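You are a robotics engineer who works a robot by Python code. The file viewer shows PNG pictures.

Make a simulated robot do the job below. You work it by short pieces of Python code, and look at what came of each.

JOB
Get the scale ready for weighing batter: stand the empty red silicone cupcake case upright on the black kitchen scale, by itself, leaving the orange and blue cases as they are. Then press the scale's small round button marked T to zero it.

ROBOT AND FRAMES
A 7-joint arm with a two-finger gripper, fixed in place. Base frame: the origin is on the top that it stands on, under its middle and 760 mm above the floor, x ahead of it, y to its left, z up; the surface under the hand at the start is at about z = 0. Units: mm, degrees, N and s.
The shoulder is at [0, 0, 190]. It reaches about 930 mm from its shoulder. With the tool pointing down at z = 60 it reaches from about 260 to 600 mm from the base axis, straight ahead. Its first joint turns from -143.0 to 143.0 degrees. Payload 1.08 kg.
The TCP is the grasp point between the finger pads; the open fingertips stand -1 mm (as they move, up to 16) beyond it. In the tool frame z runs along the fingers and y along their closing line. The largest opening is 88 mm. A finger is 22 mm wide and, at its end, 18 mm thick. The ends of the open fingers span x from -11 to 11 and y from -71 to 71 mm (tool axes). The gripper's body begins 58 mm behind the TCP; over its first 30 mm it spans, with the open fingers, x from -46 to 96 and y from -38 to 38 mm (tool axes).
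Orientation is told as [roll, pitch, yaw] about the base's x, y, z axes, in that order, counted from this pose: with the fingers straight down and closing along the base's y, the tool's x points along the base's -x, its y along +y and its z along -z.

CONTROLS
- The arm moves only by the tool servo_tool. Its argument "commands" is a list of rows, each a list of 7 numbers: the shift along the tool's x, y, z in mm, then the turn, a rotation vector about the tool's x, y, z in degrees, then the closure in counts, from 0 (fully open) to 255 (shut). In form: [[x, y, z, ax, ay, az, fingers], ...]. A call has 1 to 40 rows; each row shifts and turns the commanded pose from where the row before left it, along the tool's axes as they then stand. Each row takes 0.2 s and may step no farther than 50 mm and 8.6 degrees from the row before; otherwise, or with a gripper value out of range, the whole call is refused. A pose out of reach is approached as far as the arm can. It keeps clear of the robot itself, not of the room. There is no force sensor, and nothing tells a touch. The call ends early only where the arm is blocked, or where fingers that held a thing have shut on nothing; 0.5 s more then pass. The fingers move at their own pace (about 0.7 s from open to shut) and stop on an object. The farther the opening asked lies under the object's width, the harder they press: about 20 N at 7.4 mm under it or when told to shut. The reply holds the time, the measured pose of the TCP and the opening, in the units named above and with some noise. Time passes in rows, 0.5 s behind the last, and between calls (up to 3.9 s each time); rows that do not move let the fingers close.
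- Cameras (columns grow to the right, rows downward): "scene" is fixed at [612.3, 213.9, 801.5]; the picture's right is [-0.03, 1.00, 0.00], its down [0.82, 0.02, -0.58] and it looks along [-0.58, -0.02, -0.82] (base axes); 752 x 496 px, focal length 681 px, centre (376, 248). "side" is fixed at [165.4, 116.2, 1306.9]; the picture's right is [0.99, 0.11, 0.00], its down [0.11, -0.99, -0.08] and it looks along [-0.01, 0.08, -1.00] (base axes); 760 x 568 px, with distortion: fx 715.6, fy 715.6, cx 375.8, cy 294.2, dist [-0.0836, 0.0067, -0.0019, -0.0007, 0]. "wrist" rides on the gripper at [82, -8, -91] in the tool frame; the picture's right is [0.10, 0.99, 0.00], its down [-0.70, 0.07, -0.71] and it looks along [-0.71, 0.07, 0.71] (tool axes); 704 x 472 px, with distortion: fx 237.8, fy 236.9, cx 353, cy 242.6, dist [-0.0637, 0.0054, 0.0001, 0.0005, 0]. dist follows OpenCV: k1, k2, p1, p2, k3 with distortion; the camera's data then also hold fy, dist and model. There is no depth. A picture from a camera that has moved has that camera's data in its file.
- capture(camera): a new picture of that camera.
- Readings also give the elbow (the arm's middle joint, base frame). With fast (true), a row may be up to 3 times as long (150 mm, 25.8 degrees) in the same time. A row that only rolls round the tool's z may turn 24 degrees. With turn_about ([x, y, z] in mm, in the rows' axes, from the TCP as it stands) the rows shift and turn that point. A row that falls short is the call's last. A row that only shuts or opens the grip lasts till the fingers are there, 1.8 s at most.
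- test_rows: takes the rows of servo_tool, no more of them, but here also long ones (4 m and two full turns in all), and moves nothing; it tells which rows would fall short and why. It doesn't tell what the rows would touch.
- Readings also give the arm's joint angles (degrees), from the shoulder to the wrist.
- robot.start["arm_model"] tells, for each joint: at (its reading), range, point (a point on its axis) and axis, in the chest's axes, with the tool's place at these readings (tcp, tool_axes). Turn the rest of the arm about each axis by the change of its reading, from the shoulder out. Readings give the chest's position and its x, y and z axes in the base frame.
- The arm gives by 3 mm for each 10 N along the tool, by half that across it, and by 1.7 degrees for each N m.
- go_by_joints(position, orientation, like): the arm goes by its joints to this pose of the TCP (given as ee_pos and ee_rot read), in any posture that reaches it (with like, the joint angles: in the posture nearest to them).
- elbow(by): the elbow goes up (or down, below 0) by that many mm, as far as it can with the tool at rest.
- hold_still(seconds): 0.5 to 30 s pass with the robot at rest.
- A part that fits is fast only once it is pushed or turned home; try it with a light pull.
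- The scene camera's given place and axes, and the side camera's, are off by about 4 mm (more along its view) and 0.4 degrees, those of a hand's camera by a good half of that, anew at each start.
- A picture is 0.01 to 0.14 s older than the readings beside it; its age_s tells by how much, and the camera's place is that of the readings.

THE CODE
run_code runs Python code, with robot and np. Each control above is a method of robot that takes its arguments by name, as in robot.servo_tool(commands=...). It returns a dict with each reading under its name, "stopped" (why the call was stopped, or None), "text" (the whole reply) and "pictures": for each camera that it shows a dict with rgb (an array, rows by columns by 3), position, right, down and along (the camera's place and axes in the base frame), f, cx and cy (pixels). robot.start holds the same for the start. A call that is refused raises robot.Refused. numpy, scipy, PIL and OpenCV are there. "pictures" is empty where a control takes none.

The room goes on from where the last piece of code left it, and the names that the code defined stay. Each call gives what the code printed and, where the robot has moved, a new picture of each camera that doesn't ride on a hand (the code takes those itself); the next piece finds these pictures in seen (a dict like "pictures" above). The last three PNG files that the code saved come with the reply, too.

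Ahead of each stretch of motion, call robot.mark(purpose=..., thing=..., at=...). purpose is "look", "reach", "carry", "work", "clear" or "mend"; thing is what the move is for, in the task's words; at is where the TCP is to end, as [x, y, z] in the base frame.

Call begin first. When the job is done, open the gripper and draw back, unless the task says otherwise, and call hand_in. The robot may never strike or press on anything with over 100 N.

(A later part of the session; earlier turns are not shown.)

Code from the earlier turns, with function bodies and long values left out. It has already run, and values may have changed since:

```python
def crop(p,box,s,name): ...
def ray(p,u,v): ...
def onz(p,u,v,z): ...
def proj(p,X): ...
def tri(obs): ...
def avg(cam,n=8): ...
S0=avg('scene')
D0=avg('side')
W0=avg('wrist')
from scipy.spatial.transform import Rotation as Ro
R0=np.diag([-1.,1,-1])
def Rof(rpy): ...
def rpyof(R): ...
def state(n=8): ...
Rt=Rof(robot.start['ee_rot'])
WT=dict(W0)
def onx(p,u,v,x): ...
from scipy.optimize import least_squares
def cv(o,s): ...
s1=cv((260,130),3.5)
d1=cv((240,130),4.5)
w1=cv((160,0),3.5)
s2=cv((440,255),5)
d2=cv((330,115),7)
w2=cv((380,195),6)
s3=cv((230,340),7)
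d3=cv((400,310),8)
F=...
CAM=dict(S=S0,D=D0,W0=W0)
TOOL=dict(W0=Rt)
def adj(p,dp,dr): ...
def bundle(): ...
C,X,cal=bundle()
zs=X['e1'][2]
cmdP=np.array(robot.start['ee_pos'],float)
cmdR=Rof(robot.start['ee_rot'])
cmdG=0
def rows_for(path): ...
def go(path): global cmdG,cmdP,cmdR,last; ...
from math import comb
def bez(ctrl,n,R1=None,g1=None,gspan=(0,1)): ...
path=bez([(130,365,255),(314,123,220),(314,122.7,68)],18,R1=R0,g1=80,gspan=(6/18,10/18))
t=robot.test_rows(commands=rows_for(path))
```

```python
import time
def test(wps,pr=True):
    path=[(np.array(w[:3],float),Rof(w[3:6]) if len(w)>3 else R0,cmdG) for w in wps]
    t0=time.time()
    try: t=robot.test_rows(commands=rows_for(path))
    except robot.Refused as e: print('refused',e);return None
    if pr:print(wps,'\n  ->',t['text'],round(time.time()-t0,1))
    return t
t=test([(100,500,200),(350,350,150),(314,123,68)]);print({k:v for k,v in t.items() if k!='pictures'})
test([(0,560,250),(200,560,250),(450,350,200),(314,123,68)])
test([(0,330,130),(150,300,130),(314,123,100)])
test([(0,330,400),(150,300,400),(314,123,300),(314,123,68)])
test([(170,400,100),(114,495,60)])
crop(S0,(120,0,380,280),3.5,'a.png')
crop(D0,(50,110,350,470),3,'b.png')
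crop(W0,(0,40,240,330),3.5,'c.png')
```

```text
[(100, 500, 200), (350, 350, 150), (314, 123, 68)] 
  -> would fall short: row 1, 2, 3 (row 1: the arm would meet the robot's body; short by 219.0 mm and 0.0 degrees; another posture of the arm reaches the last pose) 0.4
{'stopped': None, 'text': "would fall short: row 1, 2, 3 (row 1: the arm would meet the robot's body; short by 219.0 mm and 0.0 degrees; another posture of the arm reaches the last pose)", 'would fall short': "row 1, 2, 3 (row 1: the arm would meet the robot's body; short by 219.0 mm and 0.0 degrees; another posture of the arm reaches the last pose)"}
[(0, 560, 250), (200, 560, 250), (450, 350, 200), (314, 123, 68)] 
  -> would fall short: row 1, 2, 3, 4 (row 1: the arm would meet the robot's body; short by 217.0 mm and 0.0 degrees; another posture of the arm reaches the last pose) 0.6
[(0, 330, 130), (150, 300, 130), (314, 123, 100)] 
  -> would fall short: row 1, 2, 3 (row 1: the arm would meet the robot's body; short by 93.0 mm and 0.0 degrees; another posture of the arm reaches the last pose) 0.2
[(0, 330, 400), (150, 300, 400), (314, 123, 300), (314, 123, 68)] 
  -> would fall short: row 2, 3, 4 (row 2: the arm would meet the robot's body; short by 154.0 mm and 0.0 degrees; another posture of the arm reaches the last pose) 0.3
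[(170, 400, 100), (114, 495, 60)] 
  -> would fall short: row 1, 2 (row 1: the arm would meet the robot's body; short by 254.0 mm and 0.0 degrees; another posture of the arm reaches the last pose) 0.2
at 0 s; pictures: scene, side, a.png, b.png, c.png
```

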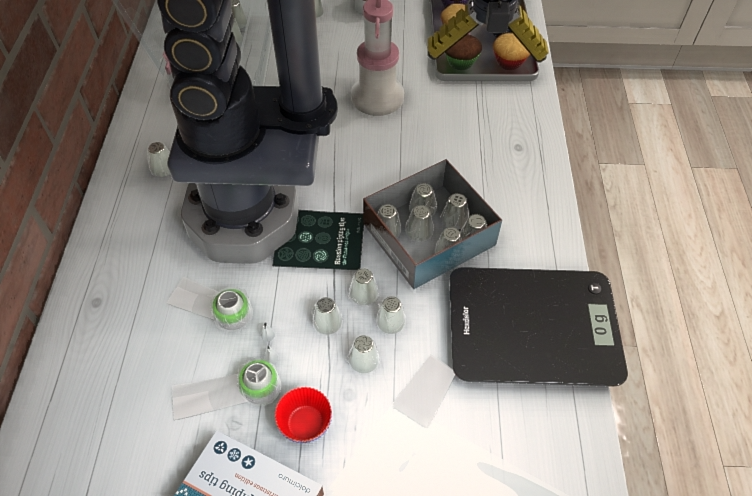

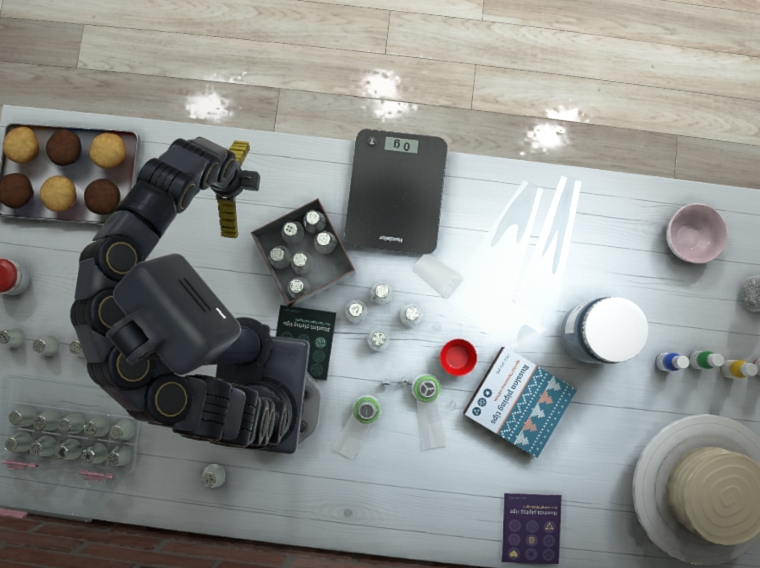

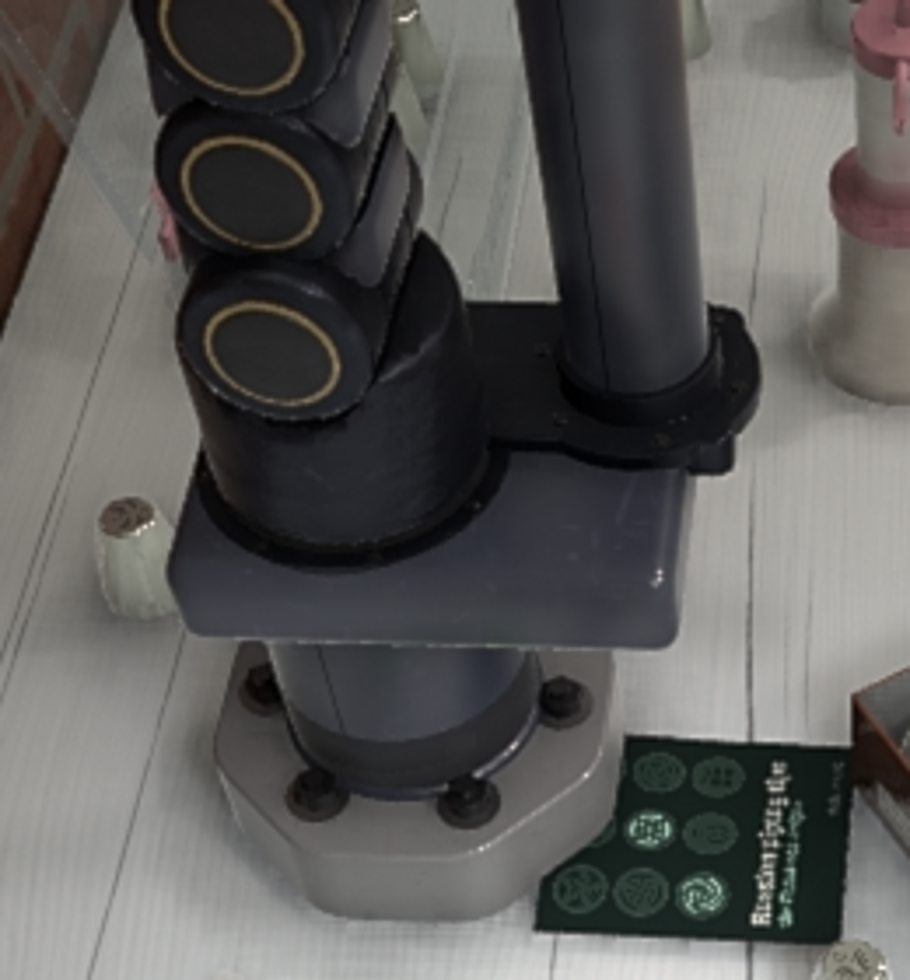

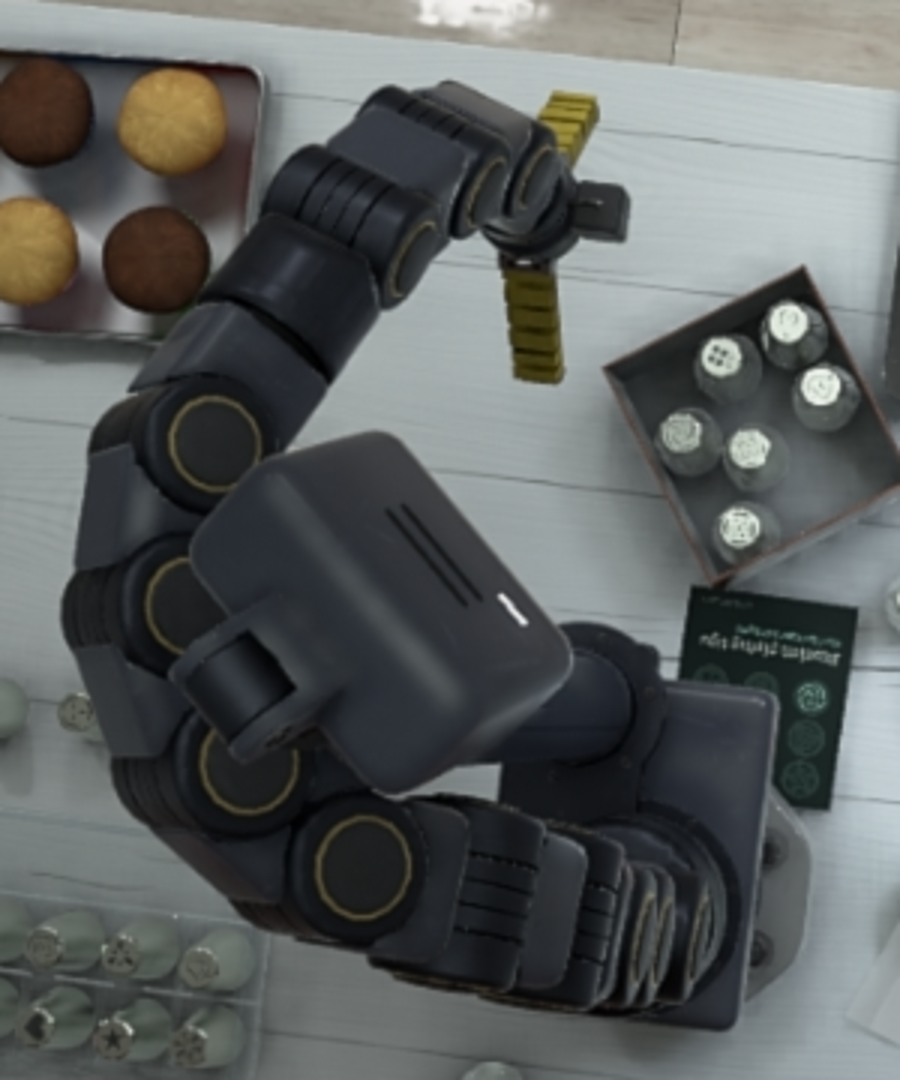

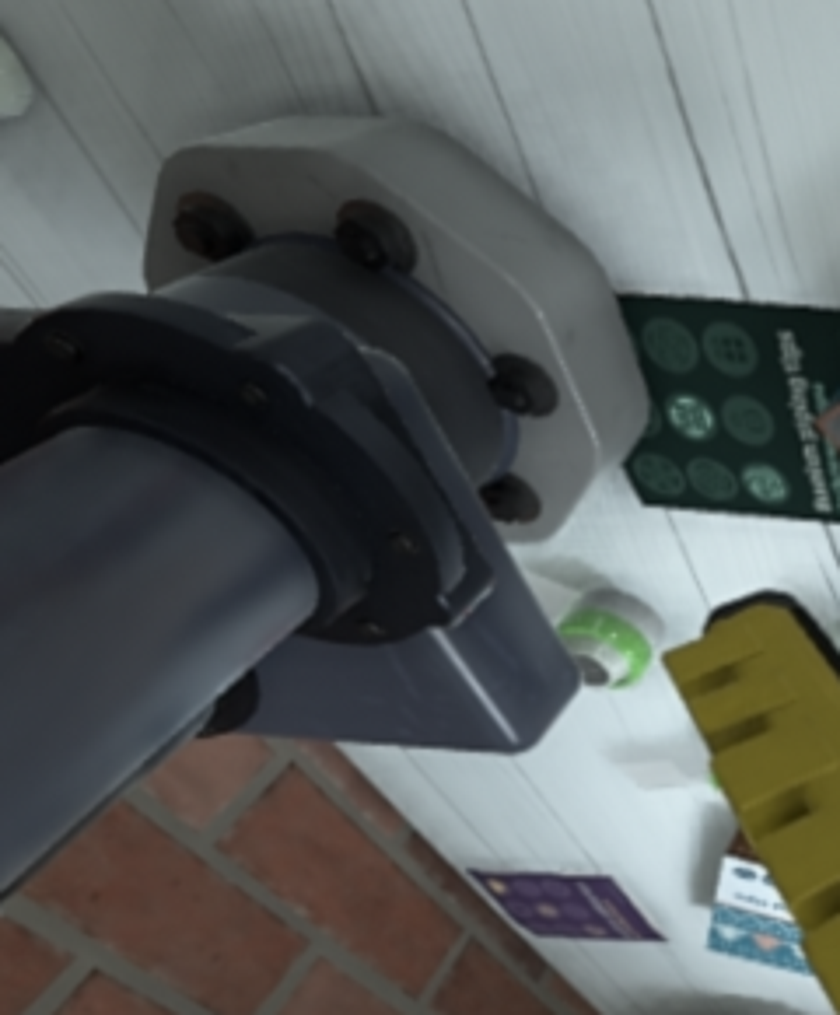

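```python
am=robot.start['arm_model'];q0=np.array(am['at'])
def rx(a):c,s=np.cos(a),np.sin(a);return np.array([[1,0,0],[0,c,-s],[0,s,c]])
def ry(a):c,s=np.cos(a),np.sin(a);return np.array([[c,0,s],[0,1,0],[-s,0,c]])
def rz(a):c,s=np.cos(a),np.sin(a);return np.array([[c,-s,0],[s,c,0],[0,0,1]])
L56=56.;Roff=np.eye(3)
def fk(q,dbg=False):
    a=np.radians(q);R=rz(-a[0]);p=np.array([0,0,275.5]);pts=[p];info=[]
    for j,n,f in((1,3,ry),(2,2,rx),(3,4,ry)):
        for i in range(n):
            if i==n-1:info.append((p-[0,0,275.5],R[:,1 if f is ry else 0]*n))
            R=R@f(a[j]);p=p+56*R[:,2];pts.append(p)
    info.append((p-[0,0,275.5],R[:,2]))
    R=R@rz(a[4]);p=p+L56*R[:,2];pts.append(p)
    for i in range(3):
        if i==2:info.append((p-[0,0,275.5],R[:,1]*3))
        R=R@ry(a[5]);p=p+(56 if i<2 else 60)*R[:,2];pts.append(p)
    R=R@rz(a[6])@Roff;pts.append(p+55*R[:,2]);p=p+115*R[:,2];pts.append(p)
    if dbg:
        for i,(u,v) in enumerate(info):print(u.round(1),am['point'][i+1],v.round(3),am['axis'][i+1])
    return p,R,np.array(pts)
p,R,pts=fk(q0,True);print(p,R.round(3))
print('mast',tri([(C['S'],301,104),(C['D'],242.3,343)]))
print('wall',onz(C['D'],100,522,0),onz(C['D'],370,564,0),onz(C['S'],60,268,0),onz(C['S'],0,425,0))
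for z in (650,700,740):print(z,[onz(C['D'],50+u/3,110+v/3,z).round(0)[:2] for u,v in[(238,680),(190,550),(385,432),(572,660),(390,795)]])
```

```text
[  0.5   9.5 111.5] [0.5, 9.5, 111.7] [-2.996  0.147  0.   ] [-2.9964, 0.1471, 0.0]
[-21.4  28.8 217.1] [-21.4, 28.9, 217.4] [ 0.097  1.969 -0.34 ] [0.0967, 1.9686, -0.3397]
[-121.1  176.3  290.1] [-121.3, 176.5, 290.4] [-2.696 -0.374 -2.931] [-2.6959, -0.3735, -2.9313]
[-103.7  224.7  267.9] [-103.8, 224.9, 268.2] [ 0.311  0.864 -0.396] [0.3111, 0.8639, -0.3962]
[-65.8 329.8 153.8] [-66.7, 328.1, 155.0] [-2.822  1.017  0.   ] [-2.8225, 1.0166, 0.0002]
[-65.88629982 329.72169733 254.34327141] [[-1.     0.    -0.   ]
 [ 0.     1.    -0.001]
 [ 0.    -0.001 -1.   ]]
mast (array([-40.0914256 , 101.06804011, 190.7076758 ]), [2.4434658770209445, 2.4434658770209636])
wall [-294.48961448 -254.70625514    0.        ] [ 202.95049064 -266.7249357     0.        ] [ 1.00732940e+02 -2.41921371e+02 -1.13686838e-13] [ 328.91494077 -245.66377964    0.        ]
650 [array([-61., 101.]), array([-82., 139.]), array([-26., 183.]), array([ 41., 120.]), array([-9., 72.])]
700 [array([-44., 102.]), array([-63., 137.]), array([-11., 178.]), array([ 51., 119.]), array([ 4., 75.])]
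740 [array([-30., 103.]), array([-48., 136.]), array([  0., 174.]), array([ 58., 119.]), array([15., 78.])]
at 0 s; pictures: none, as the robot has not moved
```

```python
L56=54.
from scipy.interpolate import BSpline
print(fk(q0)[0])
def dense(pts,k=3):
    return np.concatenate([pts[:-1]+(pts[1:]-pts[:-1])*j/k for j in range(k)]+[pts[-1:]])
HC=np.array([-5,127,705.])
def clear(q):
    p,R,pts=fk(q);D=dense(pts)
    D=np.vstack([D,p+R@[60,0,-85],p+R@[0,40,-20],p+R@[0,-40,-20]])
    dm=np.sqrt((D[:,0]+40)**2+(D[:,1]-101)**2+np.clip(D[:,2]-710,0,None)**2)-28-40
    dh=np.linalg.norm(D-HC,axis=1)-72-40
    return p,R,min(dm.min(),dh.min()),D[:,1].min()-40+240
goal=np.array([314,122.7,68.])
def ik(p,R,qs,w=0.02):
    lo,hi=np.array(am['range']).T
    def r(q):
        a,B,_=fk(q);return np.r_[a-p,3*Ro.from_matrix(B.T@R).as_rotvec(degrees=True),w*(q-qs)]
    s=least_squares(r,np.clip(qs,lo+.1,hi-.1),bounds=(lo,hi));return s.x,np.linalg.norm(s.fun[:6])
qg,e=ik(goal,R0,np.array([-21,10,0,30,0,10,0.]));print(qg.round(1),e)
nc=8;kn=np.r_[[0]*3,np.linspace(0,1,nc-2),[1]*3]
def Bm(t):return BSpline(kn,np.eye(nc),3)(t)
BB=Bm(np.linspace(0,1,34))
qm=np.array([-80,-6,-5,11,15,38,55.])
init=np.array([q0+(qm-q0)*.35+[-10,0,0,0,0,0,0],q0+(qm-q0)*.8+[-20,0,0,0,0,0,0],qm+[-15,0,0,0,0,0,0],qm+[35,0,0,0,0,0,-25],qm+(qg-qm)*.5+[20,0,0,0,0,0,0],qm+(qg-qm)*.85])
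W=np.array([1,3,2,4,.7,3,.5])
def res(x):
    Q=BB@np.vstack([q0,x.reshape(-1,7),qg]);o=[clear(q) for q in Q]
    Pp=np.array([a[0] for a in o]);RR=np.array([a[1] for a in o]);c=np.array([a[2] for a in o]);wl=np.array([a[3] for a in o])
    return np.r_[np.diff(Pp,axis=0).ravel(),(np.diff(Q,axis=0)*W*2.5).ravel(),np.diff(RR,axis=0).ravel()*220,6*np.clip(25-c[1:],0,None),3*np.clip(90-wl,0,None)]
lo,hi=np.array(am['range']).T
print(clear(q0)[2:])
t0=time.time();s=least_squares(res,np.clip(init,lo+3.1,hi-3.1).ravel(),bounds=(np.tile(lo+3,6),np.tile(hi-3,6)),max_nfev=30);print(time.time()-t0)
CP=np.vstack([q0,s.x.reshape(-1,7),qg])
for q in BB@CP:
    p,R,c,wl=clear(q);print(q.round(0),p.round(0),rpyof(R).round(0),round(c),round(wl))
```

```text
[-66.5085916  327.9940755  255.13578373]
[-20.8  14.3  -1.5  31.2  10.4   4.2  12.8] 0.0031184851271890282
(np.float64(-5.772776999602982), np.float64(200.0))
3.579341173171997
[-87.   3. -24.  28.  53.  22.  70.] [-67. 328. 255.] [-0.  0. -0.] -6 200
[-92.   0. -24.  27.  48.  23.  79.] [-81. 321. 306.] [ 6. -4. -1.] 22 200
[-94.  -2. -24.  26.  42.  24.  86.] [-92. 312. 351.] [11. -6. -2.] 31 178
[-96.  -3. -23.  25.  37.  26.  91.] [-98. 305. 393.] [15. -8. -3.] 31 162
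[-95.  -4. -22.  24.  31.  27.  95.] [-100.  301.  432.] [ 19. -10.  -4.] 32 153
[-94.  -4. -20.  22.  27.  28.  98.] [-100.  301.  471.] [ 24. -11.  -5.] 31 149
[-92.  -5. -19.  20.  23.  29.  99.] [-97. 302. 510.] [ 28. -12.  -6.] 27 148
[-89.  -5. -17.  18.  20.  30. 100.] [-94. 306. 550.] [ 33. -11.  -8.] 25 149
[-86.  -5. -16.  16.  18.  30. 100.] [-90. 309. 591.] [ 38. -10.  -9.] 24 151
[-82.  -5. -14.  14.  17.  31. 100.] [-84. 311. 631.] [ 44.  -9. -10.] 25 154
[-79.  -5. -13.  12.  16.  31. 100.] [-76. 311. 669.] [ 49.  -7. -10.] 25 157
[-76.  -4. -11.  11.  16.  31.  98.] [-64. 308. 704.] [ 54.  -6. -10.] 26 160
[-72.  -4.  -9.  10.  16.  31.  97.] [-47. 304. 733.] [ 59.  -4. -11.] 24 162
[-70.  -4.  -7.   9.  16.  31.  95.] [-26. 298. 757.] [ 62.  -3. -11.] 23 163
[-67.  -4.  -5.   9.  16.  30.  93.] [  1. 292. 771.] [ 64.  -1. -11.] 22 163
[-66.  -4.  -3.   9.  15.  30.  90.] [ 32. 286. 775.] [ 64.   1. -12.] 22 162
[-64.  -4.  -1.  10.  14.  30.  87.] [ 65. 282. 769.] [ 63.   3. -12.] 23 160
[-62.  -4.   1.  11.  13.  30.  83.] [ 96. 281. 754.] [ 61.   4. -13.] 24 159
[-60.  -4.   3.  12.  12.  29.  79.] [125. 282. 729.] [ 58.   5. -12.] 23 158
[-58.  -3.   5.  13.  12.  29.  75.] [149. 284. 698.] [ 54.   5. -12.] 25 158
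[-55.  -3.   6.  15.  11.  28.  69.] [170. 286. 661.] [ 50.   4. -11.] 25 159
[-52.  -3.   6.  17.  12.  28.  63.] [188. 287. 619.] [ 46.   3. -10.] 25 162
[-48.  -2.   6.  19.  12.  27.  57.] [205. 284. 575.] [41.  3. -9.] 25 167
[-43.  -2.   6.  20.  13.  26.  50.] [221. 278. 528.] [36.  2. -7.] 27 172
[-39.  -1.   5.  22.  14.  24.  43.] [236. 269. 480.] [32.  2. -6.] 30 178
[-35.  -0.   4.  24.  15.  23.  37.] [251. 256. 432.] [28.  3. -6.] 33 186
[-32.   1.   4.  26.  15.  21.  31.] [264. 241. 384.] [24.  3. -5.] 37 194
[-29.   2.   3.  27.  15.  19.  26.] [275. 225. 338.] [20.  3. -5.] 40 200
[-27.   3.   2.  28.  15.  17.  22.] [286. 210. 292.] [17.  3. -4.] 40 200
[-26.   5.   2.  29.  15.  15.  18.] [296. 196. 247.] [13.  3. -3.] 40 200
[-25.   7.   1.  30.  14.  12.  16.] [304. 180. 202.] [10.  2. -2.] 40 200
[-24.   9.   0.  30.  13.  10.  14.] [310. 164. 158.] [ 7.  1. -1.] 41 200
[-22.  12.  -1.  31.  12.   7.  13.] [314. 145. 113.] [ 3.  1. -1.] 41 200
[-21.  14.  -2.  31.  10.   4.  13.] [314. 123.  68.] [0. 0. 0.] 41 200
at 0 s; pictures: none, as the robot has not moved
```

```python
def resample(Pp,RR,n,ramp=4):
    d=np.maximum(np.linalg.norm(np.diff(Pp,axis=0),axis=1)/50,np.degrees((Ro.from_matrix(RR[:-1]).inv()*Ro.from_matrix(RR[1:])).magnitude())/8.6)
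    s=np.r_[0,np.cumsum(d)]
    v=np.minimum(1,np.minimum((np.arange(n)+.6)/ramp,(n-np.arange(n)-.5)/(ramp+1)));e=np.cumsum(v)/v.sum()*s[-1]
    from scipy.spatial.transform import Slerp
    sl=Slerp(s,Ro.from_matrix(RR));e=np.minimum(e,s[-1])
    print('peak',s[-1]/v.sum())
    return [(np.array([np.interp(x,s,Pp[:,k]) for k in range(3)]),sl(x).as_matrix()) for x in e]
QQ=Bm(np.linspace(0,1,400))@CP;o=[fk(q) for q in QQ]
Pp=np.array([a[0] for a in o]);RR=np.array([a[1] for a in o])
pr=resample(Pp,RR,38)
gs=np.interp(np.arange(38),[25,29],[0,80])
path=[(p,R,g) for (p,R),g in zip(pr,gs)];path[-1]=(goal,R0,80)
t=robot.test_rows(commands=rows_for(path));print(t['text'])
ext=path[1::2]+[(np.array(w,float),R0,80) for w in[(314,122.7,40),(314,122.7,110),(170,400,110),(170,400,50),(170,400,110),(114,495,90),(114,495,30)]]
t=robot.test_rows(commands=rows_for(ext));print(t['text'])
for p,R,g in path[-6:]:print(p.round(0),rpyof(R).round(0))
```

```text
peak 0.8439261697672553
every row is in reach
every row is in reach
[309. 166. 164.] [ 7.  1. -2.]
[313. 152. 129.] [ 4.  1. -1.]
[314. 140. 102.] [ 2.  0. -0.]
[314. 130.  83.] [ 1.  0. -0.]
[314. 125.  72.] [ 0.  0. -0.]
[314. 123.  68.] [0. 0. 0.]
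at 0 s; pictures: scene, side
```

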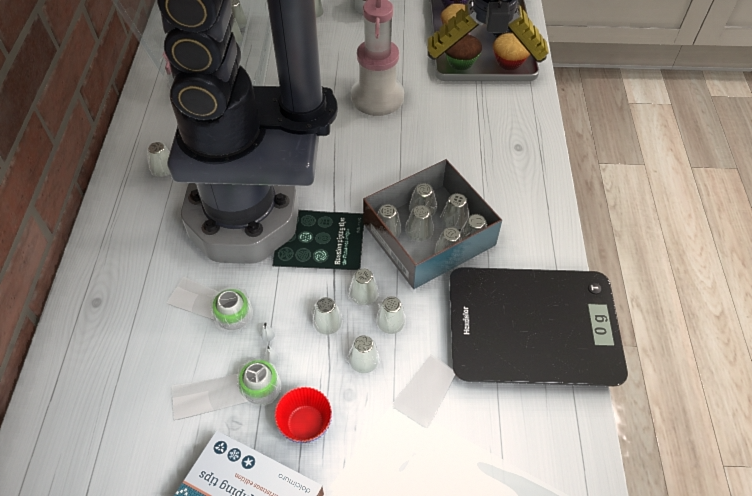

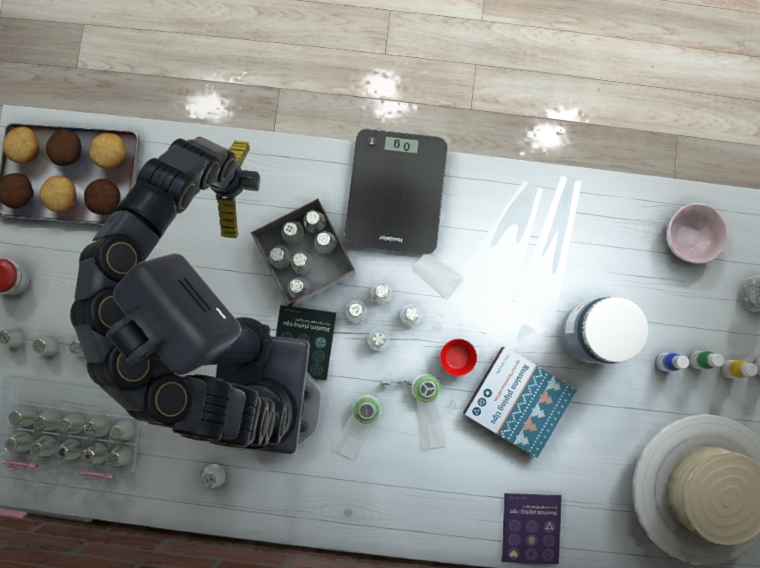

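```python
rng=np.random.default_rng(0);worst=999
for p,R,g in path[2:30:3]:
    for k in range(14):
        q,e=ik(p,R,rng.uniform(lo,hi),w=.01)
        if e<1:worst=min(worst,clear(q)[3])
print('worst wall clearance over any posture',worst)
if worst>20:
    robot.mark(purpose='reach',thing='red silicone cupcake case',at=[314,122.7,68])
    go(path)
    W1=avg('wrist');st1=last
    crop(W1,(0,0,704,472),1.6,'a.png');crop(W1,(250,110,460,290),5,'b.png')
```

```text
worst wall clearance over any posture 111.71970651840303
t: 8.0
ee_pos: [312.4, 122.2, 67.5]
ee_rot: [-0.1, 0.2, -0.3]
gripper_width: 61.7
joint angles: [-21.8, 14.2, 1.4, 31.2, -9.8, 4.2, 29.7]
elbow: [282.3, 105.9, 461.4]
joints allow a turn about the tool's z of: [200.0, -240.0]
chest position: [-0.5, 0.8, 275.5]
chest axes: [[1.0, 0.0, 0.0], [0.0, 1.0, 0.0], [0.0, 0.0, 1.0]] None
at 8 s; pictures: scene, side, a.png, b.png
```

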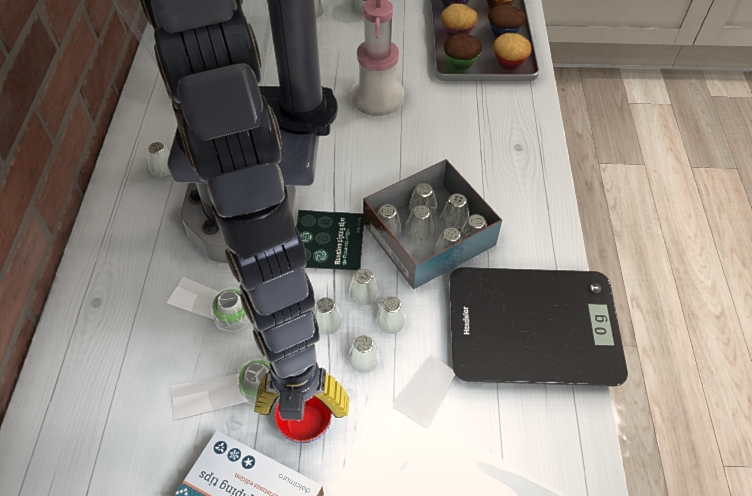

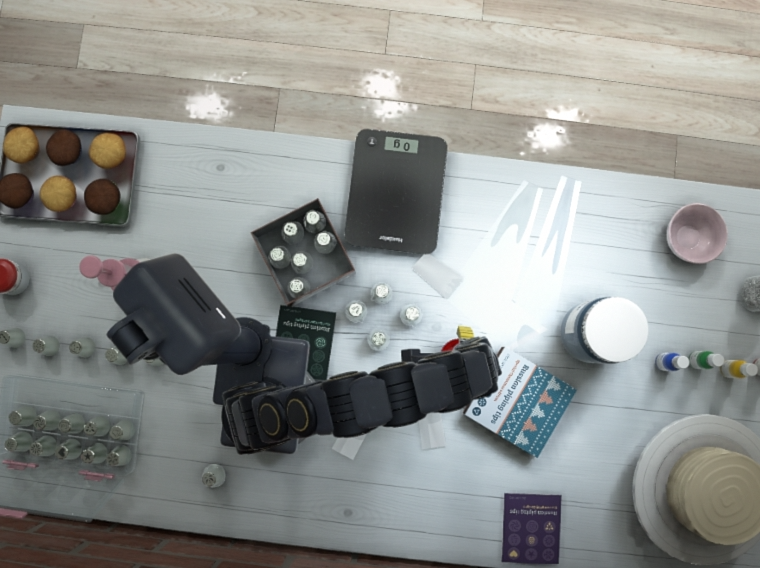

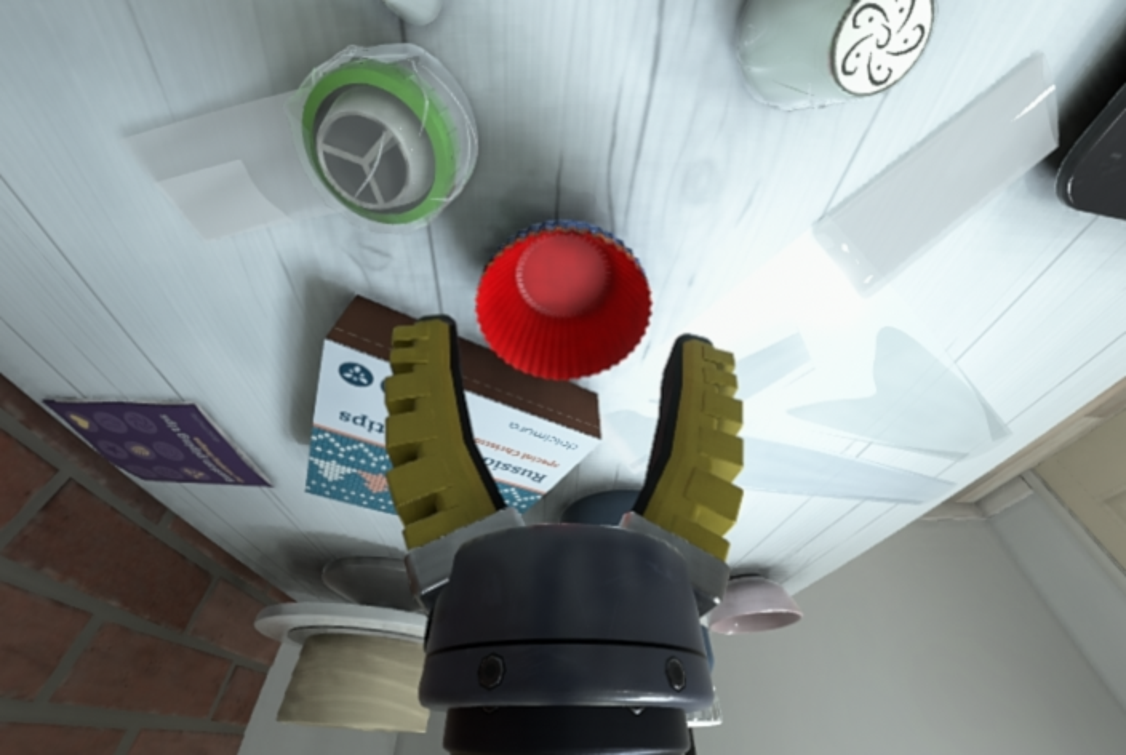

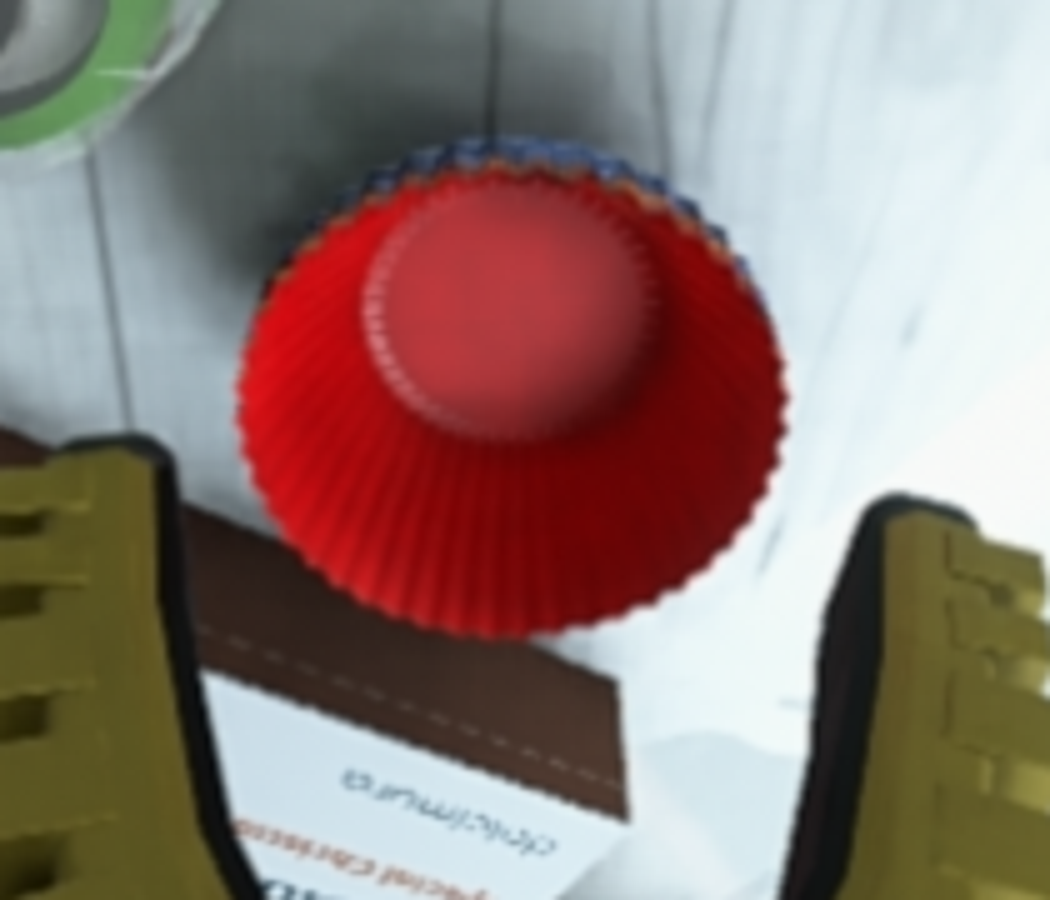

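```python
S1=avg('scene');W1=avg('wrist',16)
print({k:W1[k] for k in('position','right','down','along')})
crop(W1,(292,128,416,200),9,'a.png')
def crop_g(p,box,s,name,g=.6):
    q=dict(p);q['rgb']=255*(np.asarray(p['rgb'],float)/255)**g;crop(q,box,s,name)
crop_g(W1,(235,185,475,335),5,'b.png')
crop(S1,(245,355,360,450),9,'c.png')
```

```text
{'position': array([230.8, 114. , 161.5]), 'right': array([-0.0994,  0.9951, -0.0012]), 'down': array([0.703 , 0.0711, 0.7076]), 'along': array([ 0.7042,  0.0695, -0.7066])}
at 8 s; pictures: a.png, b.png, c.png
```

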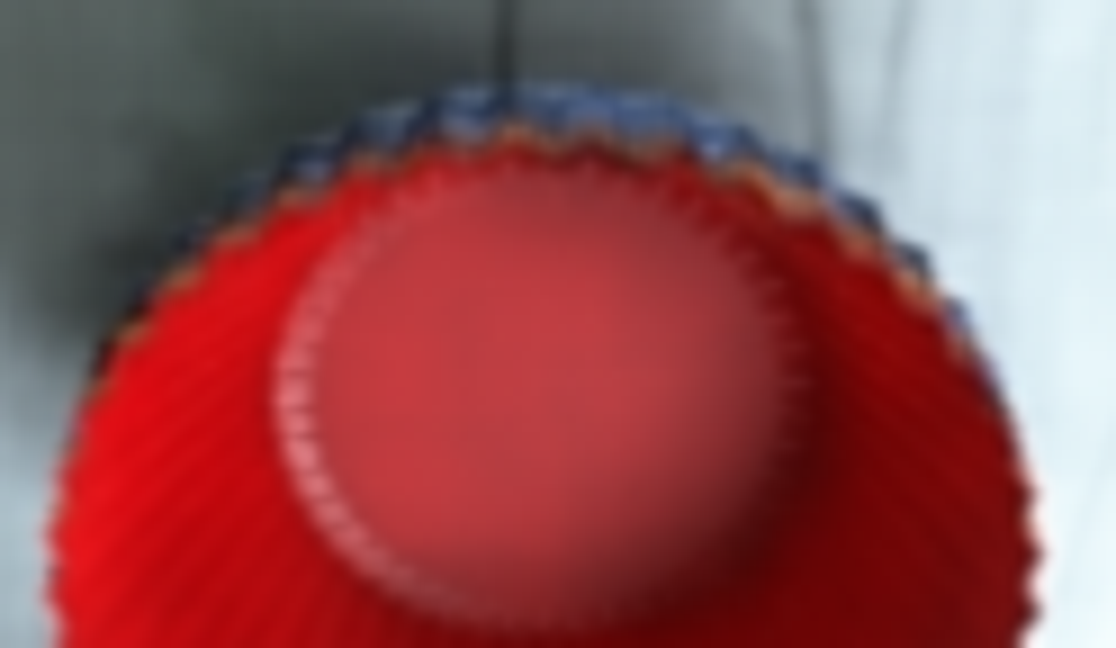

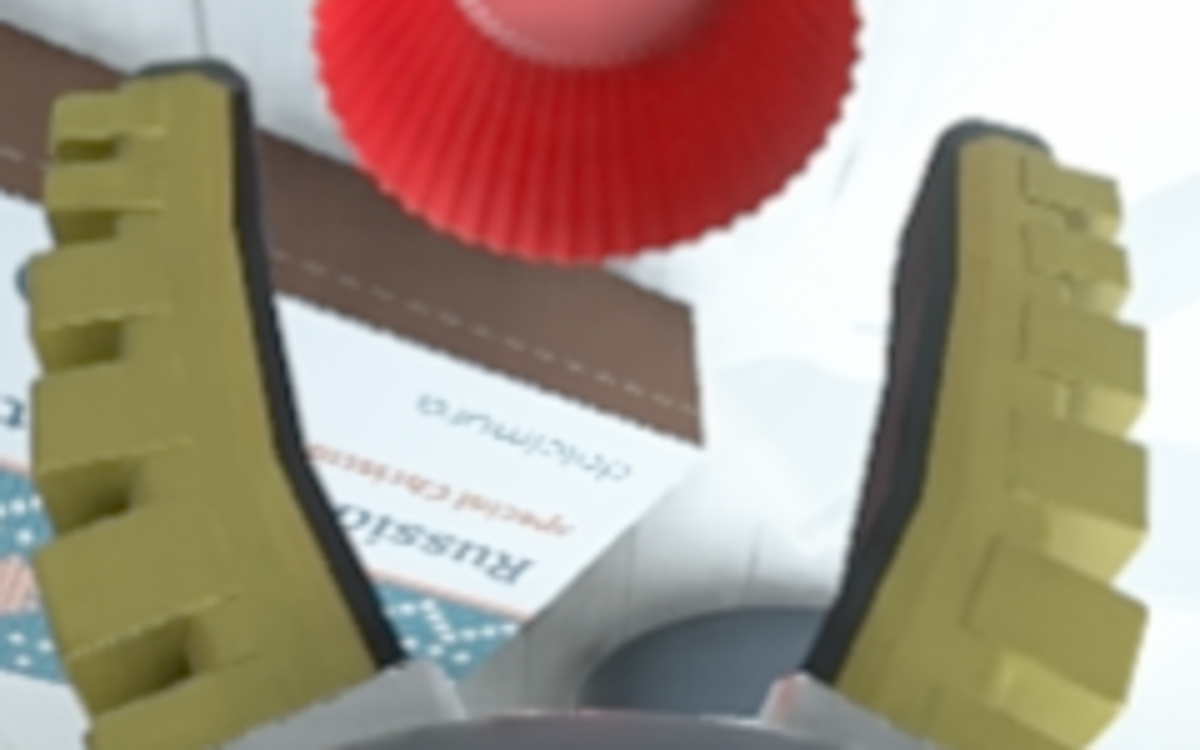

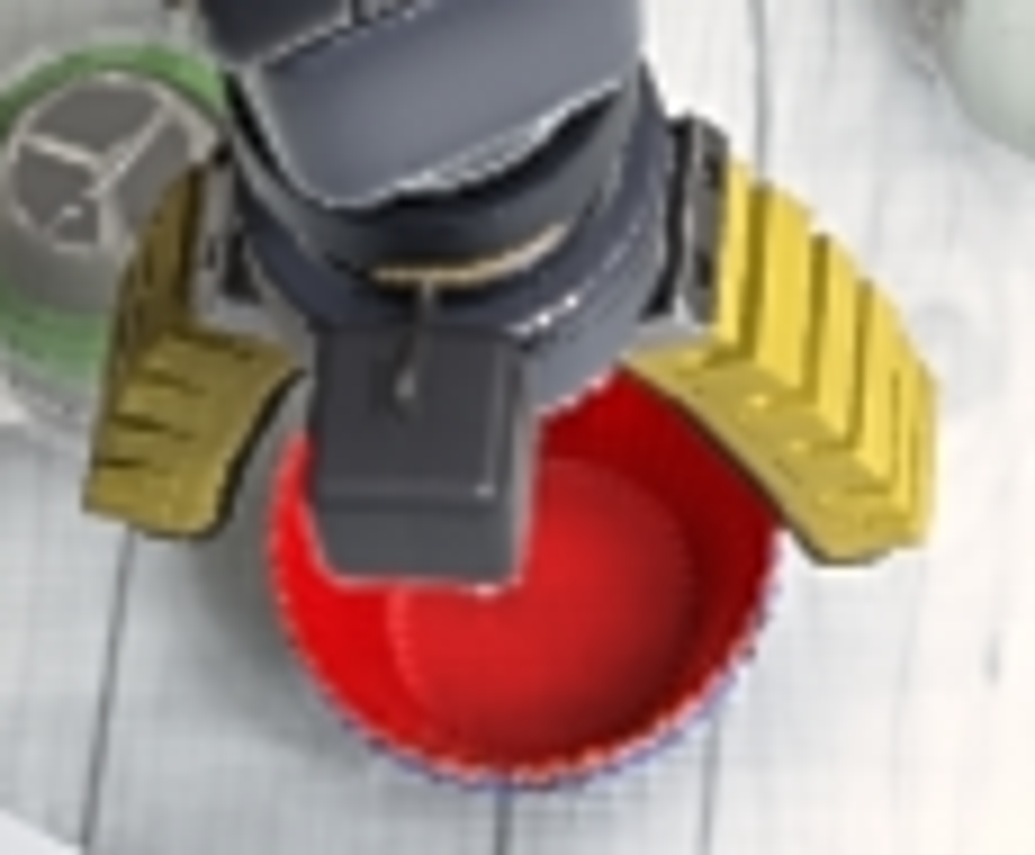

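```python
from scipy.ndimage import map_coordinates
CT=np.array([WT[k] for k in('right','down','along')]).T   # cam axes in tool
camT=np.array([82,-8.3,-91.])
def toolpose(w):
    M=np.array([w[k] for k in('right','down','along')]).T
    R=Ro.from_matrix(M@np.linalg.inv(CT)).as_matrix();return w['position']-R@camT,R
p1,R1=toolpose(W1);print(p1,rpyof(R1),fk(np.array(last['joint angles']))[0])
crop(W1,(170,0,610,170),2.6,'a.png')
crop(W1,(10,170,400,340),3,'b.png')
crop(D0,(400,330,600,568),4.5,'c.png')
```

```text
[312.58802336 122.29861978  70.30930889] [ 0.07910695  0.14150321 -0.08898532] [314.57617565 122.38225183  69.7859016 ]
at 8 s; pictures: a.png, b.png, c.png
```

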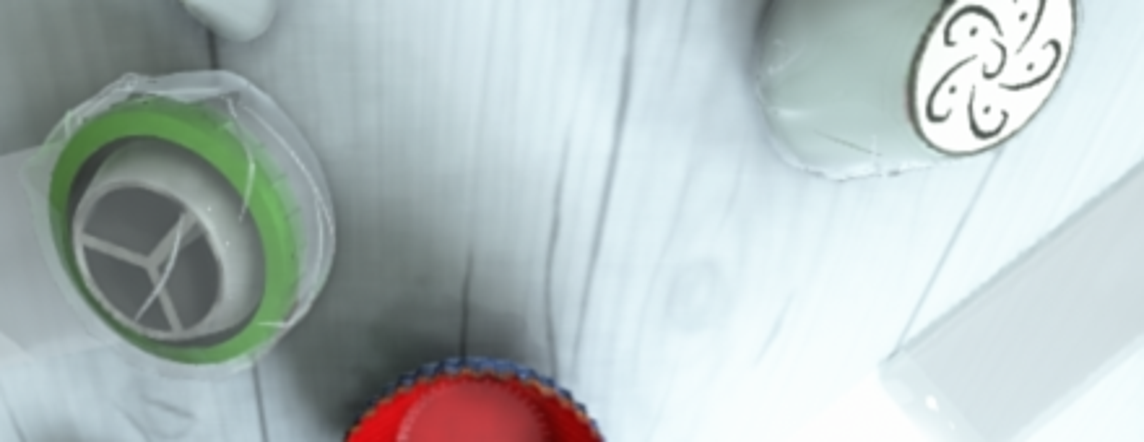

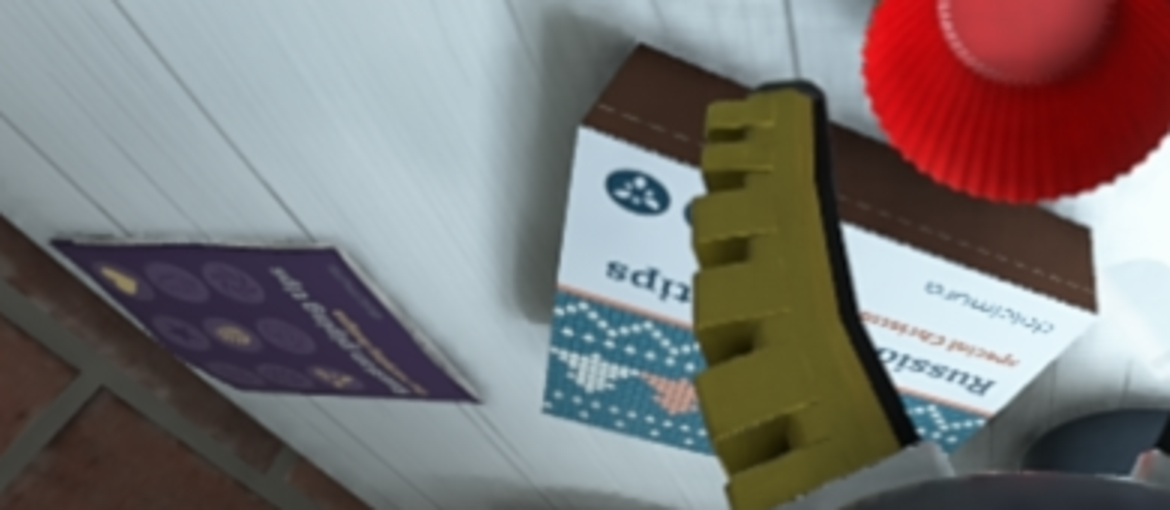

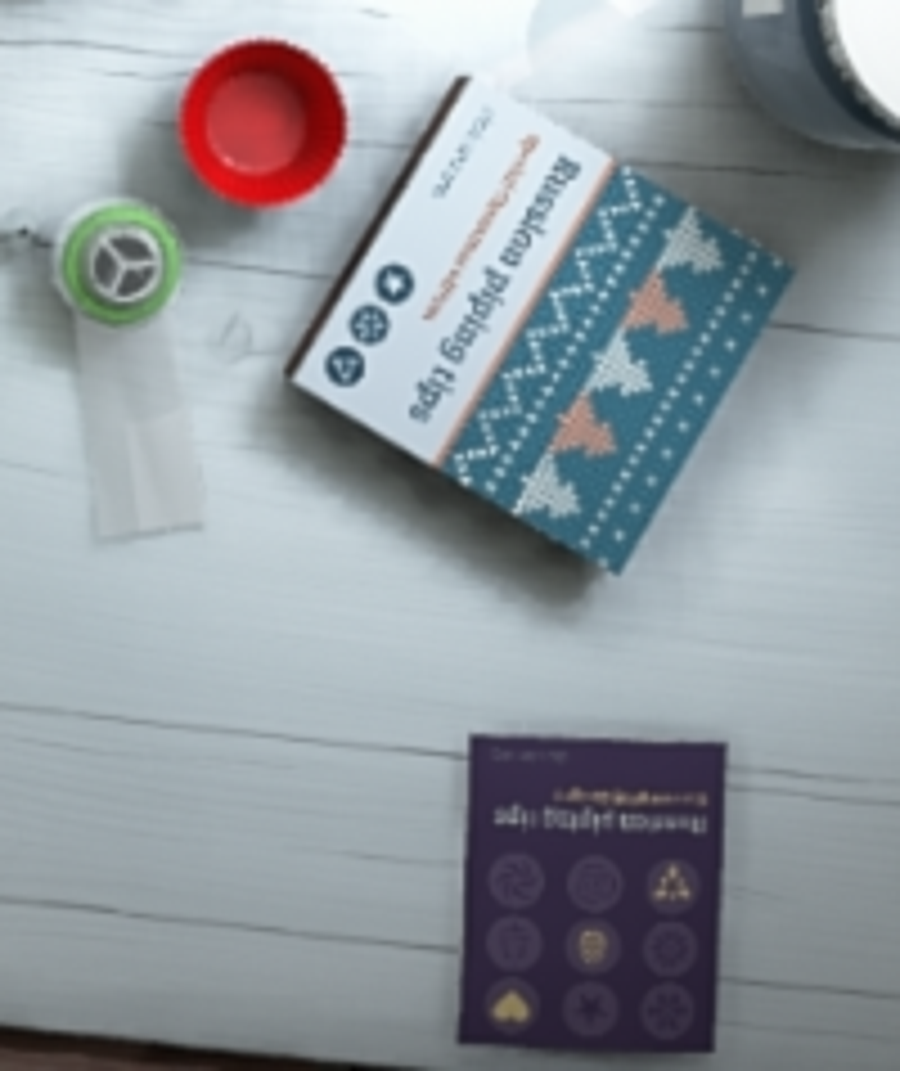

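```python
crop(S0,(160,320,470,496),3.6,'a.png')
for i in range(3):print(robot.capture(camera='wrist')['pictures']['wrist']['position'])
```

```text
[230.8 114.  161.5]
[230.8 114.  161.5]
[230.8 114.  161.5]
at 8 s; pictures: a.png
```

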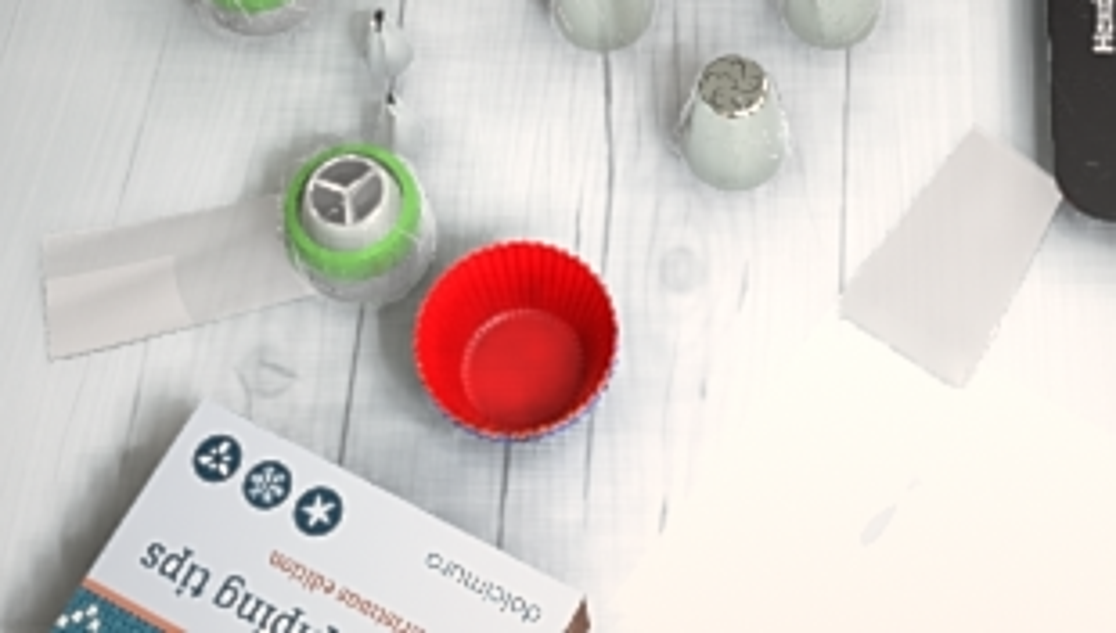

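```python
wa=cv((170,0),2.6);wb=cv((10,170),3);dc=cv((400,330),4.5);sa=cv((160,320),3.6)
CAM['W1']=W1;TOOL['W1']=R1
F['cp']['W1']=wa(154,265);F['u3']['W1']=wa(993,63);F['k2']['W1']=wa(695,293)
F['o1']=dict(S=sa(217,458),D=dc(345,366),W1=wb(637,191))
F['o2']=dict(S=sa(204,397),D=dc(291,379),W1=wb(581,125))
F['o3']=dict(S=sa(584,597),D=dc(470,76),W1=wb(1098,313))
F['o4']=dict(S=sa(84,582),D=dc(437,466),W1=wb(556,287))
F['p1']=dict(D=dc(593,945),W1=wb(230,334))
F['p2']=dict(D=dc(512,1006),W1=wb(119,281))
F['p3']=dict(D=dc(672,885),W1=wb(335,377))
def bundle(sw=1.0):
    names=list(F);ws=[c for c in CAM if c[0]=='W']
    X0=[tri([(CAM[c],*F[n][c]) for c in F[n] if c!='z'])[0] for n in names]
    n0=18+6*len(ws)
    def cams(x):
        C=dict(S=adj(S0,x[0:3],x[3:6]),D=adj(D0,x[6:9],x[9:12]))
        for i,c in enumerate(ws):
            e=x[18+6*i:24+6*i];C[c]=adj(CAM[c],TOOL[c]@x[12:15]+e[:3],TOOL[c]@x[15:18]+e[3:])
        return C
    def res(x):
        C=cams(x);r=list(x[:n0]/np.array([3.5]*3+[.3]*3+[3.5]*3+[.3]*3+[1.8]*3+[.2]*3+([sw]*3+[.15]*3)*len(ws)))
        X=x[n0:].reshape(-1,3)
        for n,p in zip(names,X):
            for c in F[n]:
                if c=='z':r.append((p[2]-F[n]['z'])/.4)
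                else:r+=list((proj(C[c],p)[0]-F[n][c])/.35)
        return np.array(r)
    s=least_squares(res,np.r_[np.zeros(n0),np.ravel(X0)],loss='soft_l1')
    print('rms',np.sqrt(np.mean(s.fun**2)));print(s.x[:n0].reshape(-1,6).round(2))
    return cams(s.x),dict(zip(names,s.x[n0:].reshape(-1,3))),s.x[:18]
np.set_printoptions(suppress=True,linewidth=160)
C,X,cal=bundle()
for n in('cp','u3','o1','o2','o3','o4','p1','p2','p3','rim','bot','T','e1','e3'):print(n,X[n].round(1))
def edge(p,c,r,f,angs):
    img=f(np.asarray(p['rgb'],float));out=[]
    for a in angs:
        rr=np.linspace(r-5,r+5,101);uv=proj(p,c+rr[:,None]*[np.cos(a),np.sin(a),0])
        v=map_coordinates(img,[uv[:,1],uv[:,0]],order=1);a0=v[:15].mean();a1=v[-15:].mean()
        i=np.argmax((v-(a0+a1)/2)*np.sign(a1-a0)>0);out.append(uv[i])
    return np.array(out)
lum=lambda a:a@[.3,.59,.11]
redn=lambda a:(a[...,0]-a[...,1])/(a[...,0]+a[...,1]+10)
def circ(p,E,z):
    Pq=np.array([onz(p,u,v,z) for u,v in E])[:,:2]
    s=least_squares(lambda x:np.linalg.norm(Pq-x[:2],axis=1)-x[2],[*Pq.mean(0),33],loss='soft_l1',f_scale=.4);return s.x.round(2),s.fun.std().round(2)
c0=np.array([314,122.7,35.]);A=np.radians(np.arange(0,360,2))
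ED=edge(C['D'],c0,33,lum,A);ES=edge(C['S'],c0,33,lum,np.radians(np.arange(95,300,2)));EW=edge(C['W1'],c0,33,redn,A)
for z in(33,35,37,39):print(z,circ(C['D'],ED,z),circ(C['S'],ES,z),circ(C['W1'],EW,z))
g=cv((235,185),5)
for nm,pts in(('L',[(246,85),(240,70),(222,60),(200,58),(140,68),(52,97),(252,230),(298,450),(405,660)]),('Rnear',[(950,130),(945,150),(942,290),(905,490),(975,119),(1040,140),(1116,182)]),('Rfar',[(900,235),(888,360),(845,555)])):
    for u,v in pts:print(nm,u,v,[onx(WT,*g(u,v),x).round(1) for x in((11,9.5) if nm!='Rfar' else(-11,-9.5))])
```

```text
rms 0.5857289565617837
[[-1.46 -3.05 -0.06  0.51 -0.11  0.2 ]
 [ 0.93 -0.37 -1.05 -0.25 -0.07  0.15]
 [-0.12  0.77  0.47 -0.36  0.01  0.18]
 [-0.54  0.11 -0.04  0.05  0.04 -0.14]
 [ 0.6   0.11 -0.1   0.05 -0.03  0.03]]
cp [265.   61.5  40.8]
u3 [222.8 190.   45.5]
o1 [355.4  31.8  35.8]
o2 [335.8  24.6  35.7]
o3 [394.1 151.   34.7]
o4 [395.3  -2.7  36.1]
p1 [ 485.4 -190.1    3.5]
p2 [ 456.2 -217.9    2. ]
p3 [ 515.2 -162.9    2.4]
rim [313.1 122.6  36.9]
bot [313.  122.7  11.7]
T [114.2 498.4  18.5]
e1 [139.1 486.   16.4]
e3 [200.3 510.6  17.6]
33 (array([313.86, 123.22,  32.31]), np.float64(0.37)) (array([310.73, 122.71,  32.2 ]), np.float64(0.49)) (array([317.64, 123.11,  34.45]), np.float64(0.29))
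35 (array([313.63, 123.21,  32.26]), np.float64(0.37)) (array([311.51, 122.94,  32.12]), np.float64(0.49)) (array([316.3 , 122.98,  33.91]), np.float64(0.28))
37 (array([313.4 , 123.2 ,  32.21]), np.float64(0.37)) (array([312.3 , 123.17,  32.03]), np.float64(0.49)) (array([314.95, 122.85,  33.37]), np.float64(0.28))
39 (array([313.16, 123.19,  32.15]), np.float64(0.37)) (array([313.08, 123.39,  31.95]), np.float64(0.49)) (array([313.6 , 122.72,  32.84]), np.float64(0.28))
L 246 85 [array([ 11. , -36.2,   5. ]), array([  9.5, -36.8,   7.1])]
L 240 70 [array([ 11. , -37.3,   7.4]), array([  9.5, -37.9,   9.5])]
L 222 60 [array([ 11. , -39.4,   8.9]), array([  9.5, -40.1,  11. ])]
L 200 58 [array([ 11. , -41.6,   9. ]), array([  9.5, -42.3,  11.1])]
L 140 68 [array([ 11. , -47. ,   6.5]), array([  9.5, -47.8,   8.6])]
L 52 97 [array([ 11. , -53.8,   0.8]), array([  9.5, -54.7,   2.7])]
L 252 230 [array([ 11. , -31.4, -15.6]), array([  9.5, -31.9, -14. ])]
L 298 450 [array([ 11. , -23.5, -38.5]), array([  9.5, -23.8, -37.4])]
L 405 660 [array([ 11. , -14. , -54.4]), array([  9.5, -14.1, -53.7])]
Rnear 950 130 [array([11. , 35. ,  7.4]), array([ 9.5, 35.9,  9.5])]
Rnear 945 150 [array([11. , 33.7,  3.9]), array([ 9.5, 34.6,  5.9])]
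Rnear 942 290 [array([ 11. ,  29. , -16.6]), array([  9.5,  29.8, -15.1])]
Rnear 905 490 [array([ 11. ,  21.5, -38.6]), array([  9.5,  22.2, -37.5])]
Rnear 975 119 [array([11. , 38.2,  9.8]), array([ 9.5, 39.2, 11.9])]
Rnear 1040 140 [array([11. , 44.7,  7.1]), array([ 9.5, 45.8,  9.2])]
Rnear 1116 182 [array([11. , 51.1,  1.1]), array([ 9.5, 52.4,  3.1])]
Rfar 900 235 [array([-11. ,  37.5,  15.5]), array([-9.5, 36.8, 13.7])]
Rfar 888 360 [array([-11. ,  32.3,  -5.3]), array([-9.5, 31.7, -6.6])]
Rfar 845 555 [array([-11. ,  23.8, -30.4]), array([ -9.5,  23.3, -31.3])]
at 8 s; pictures: none, as the robot has not moved
```

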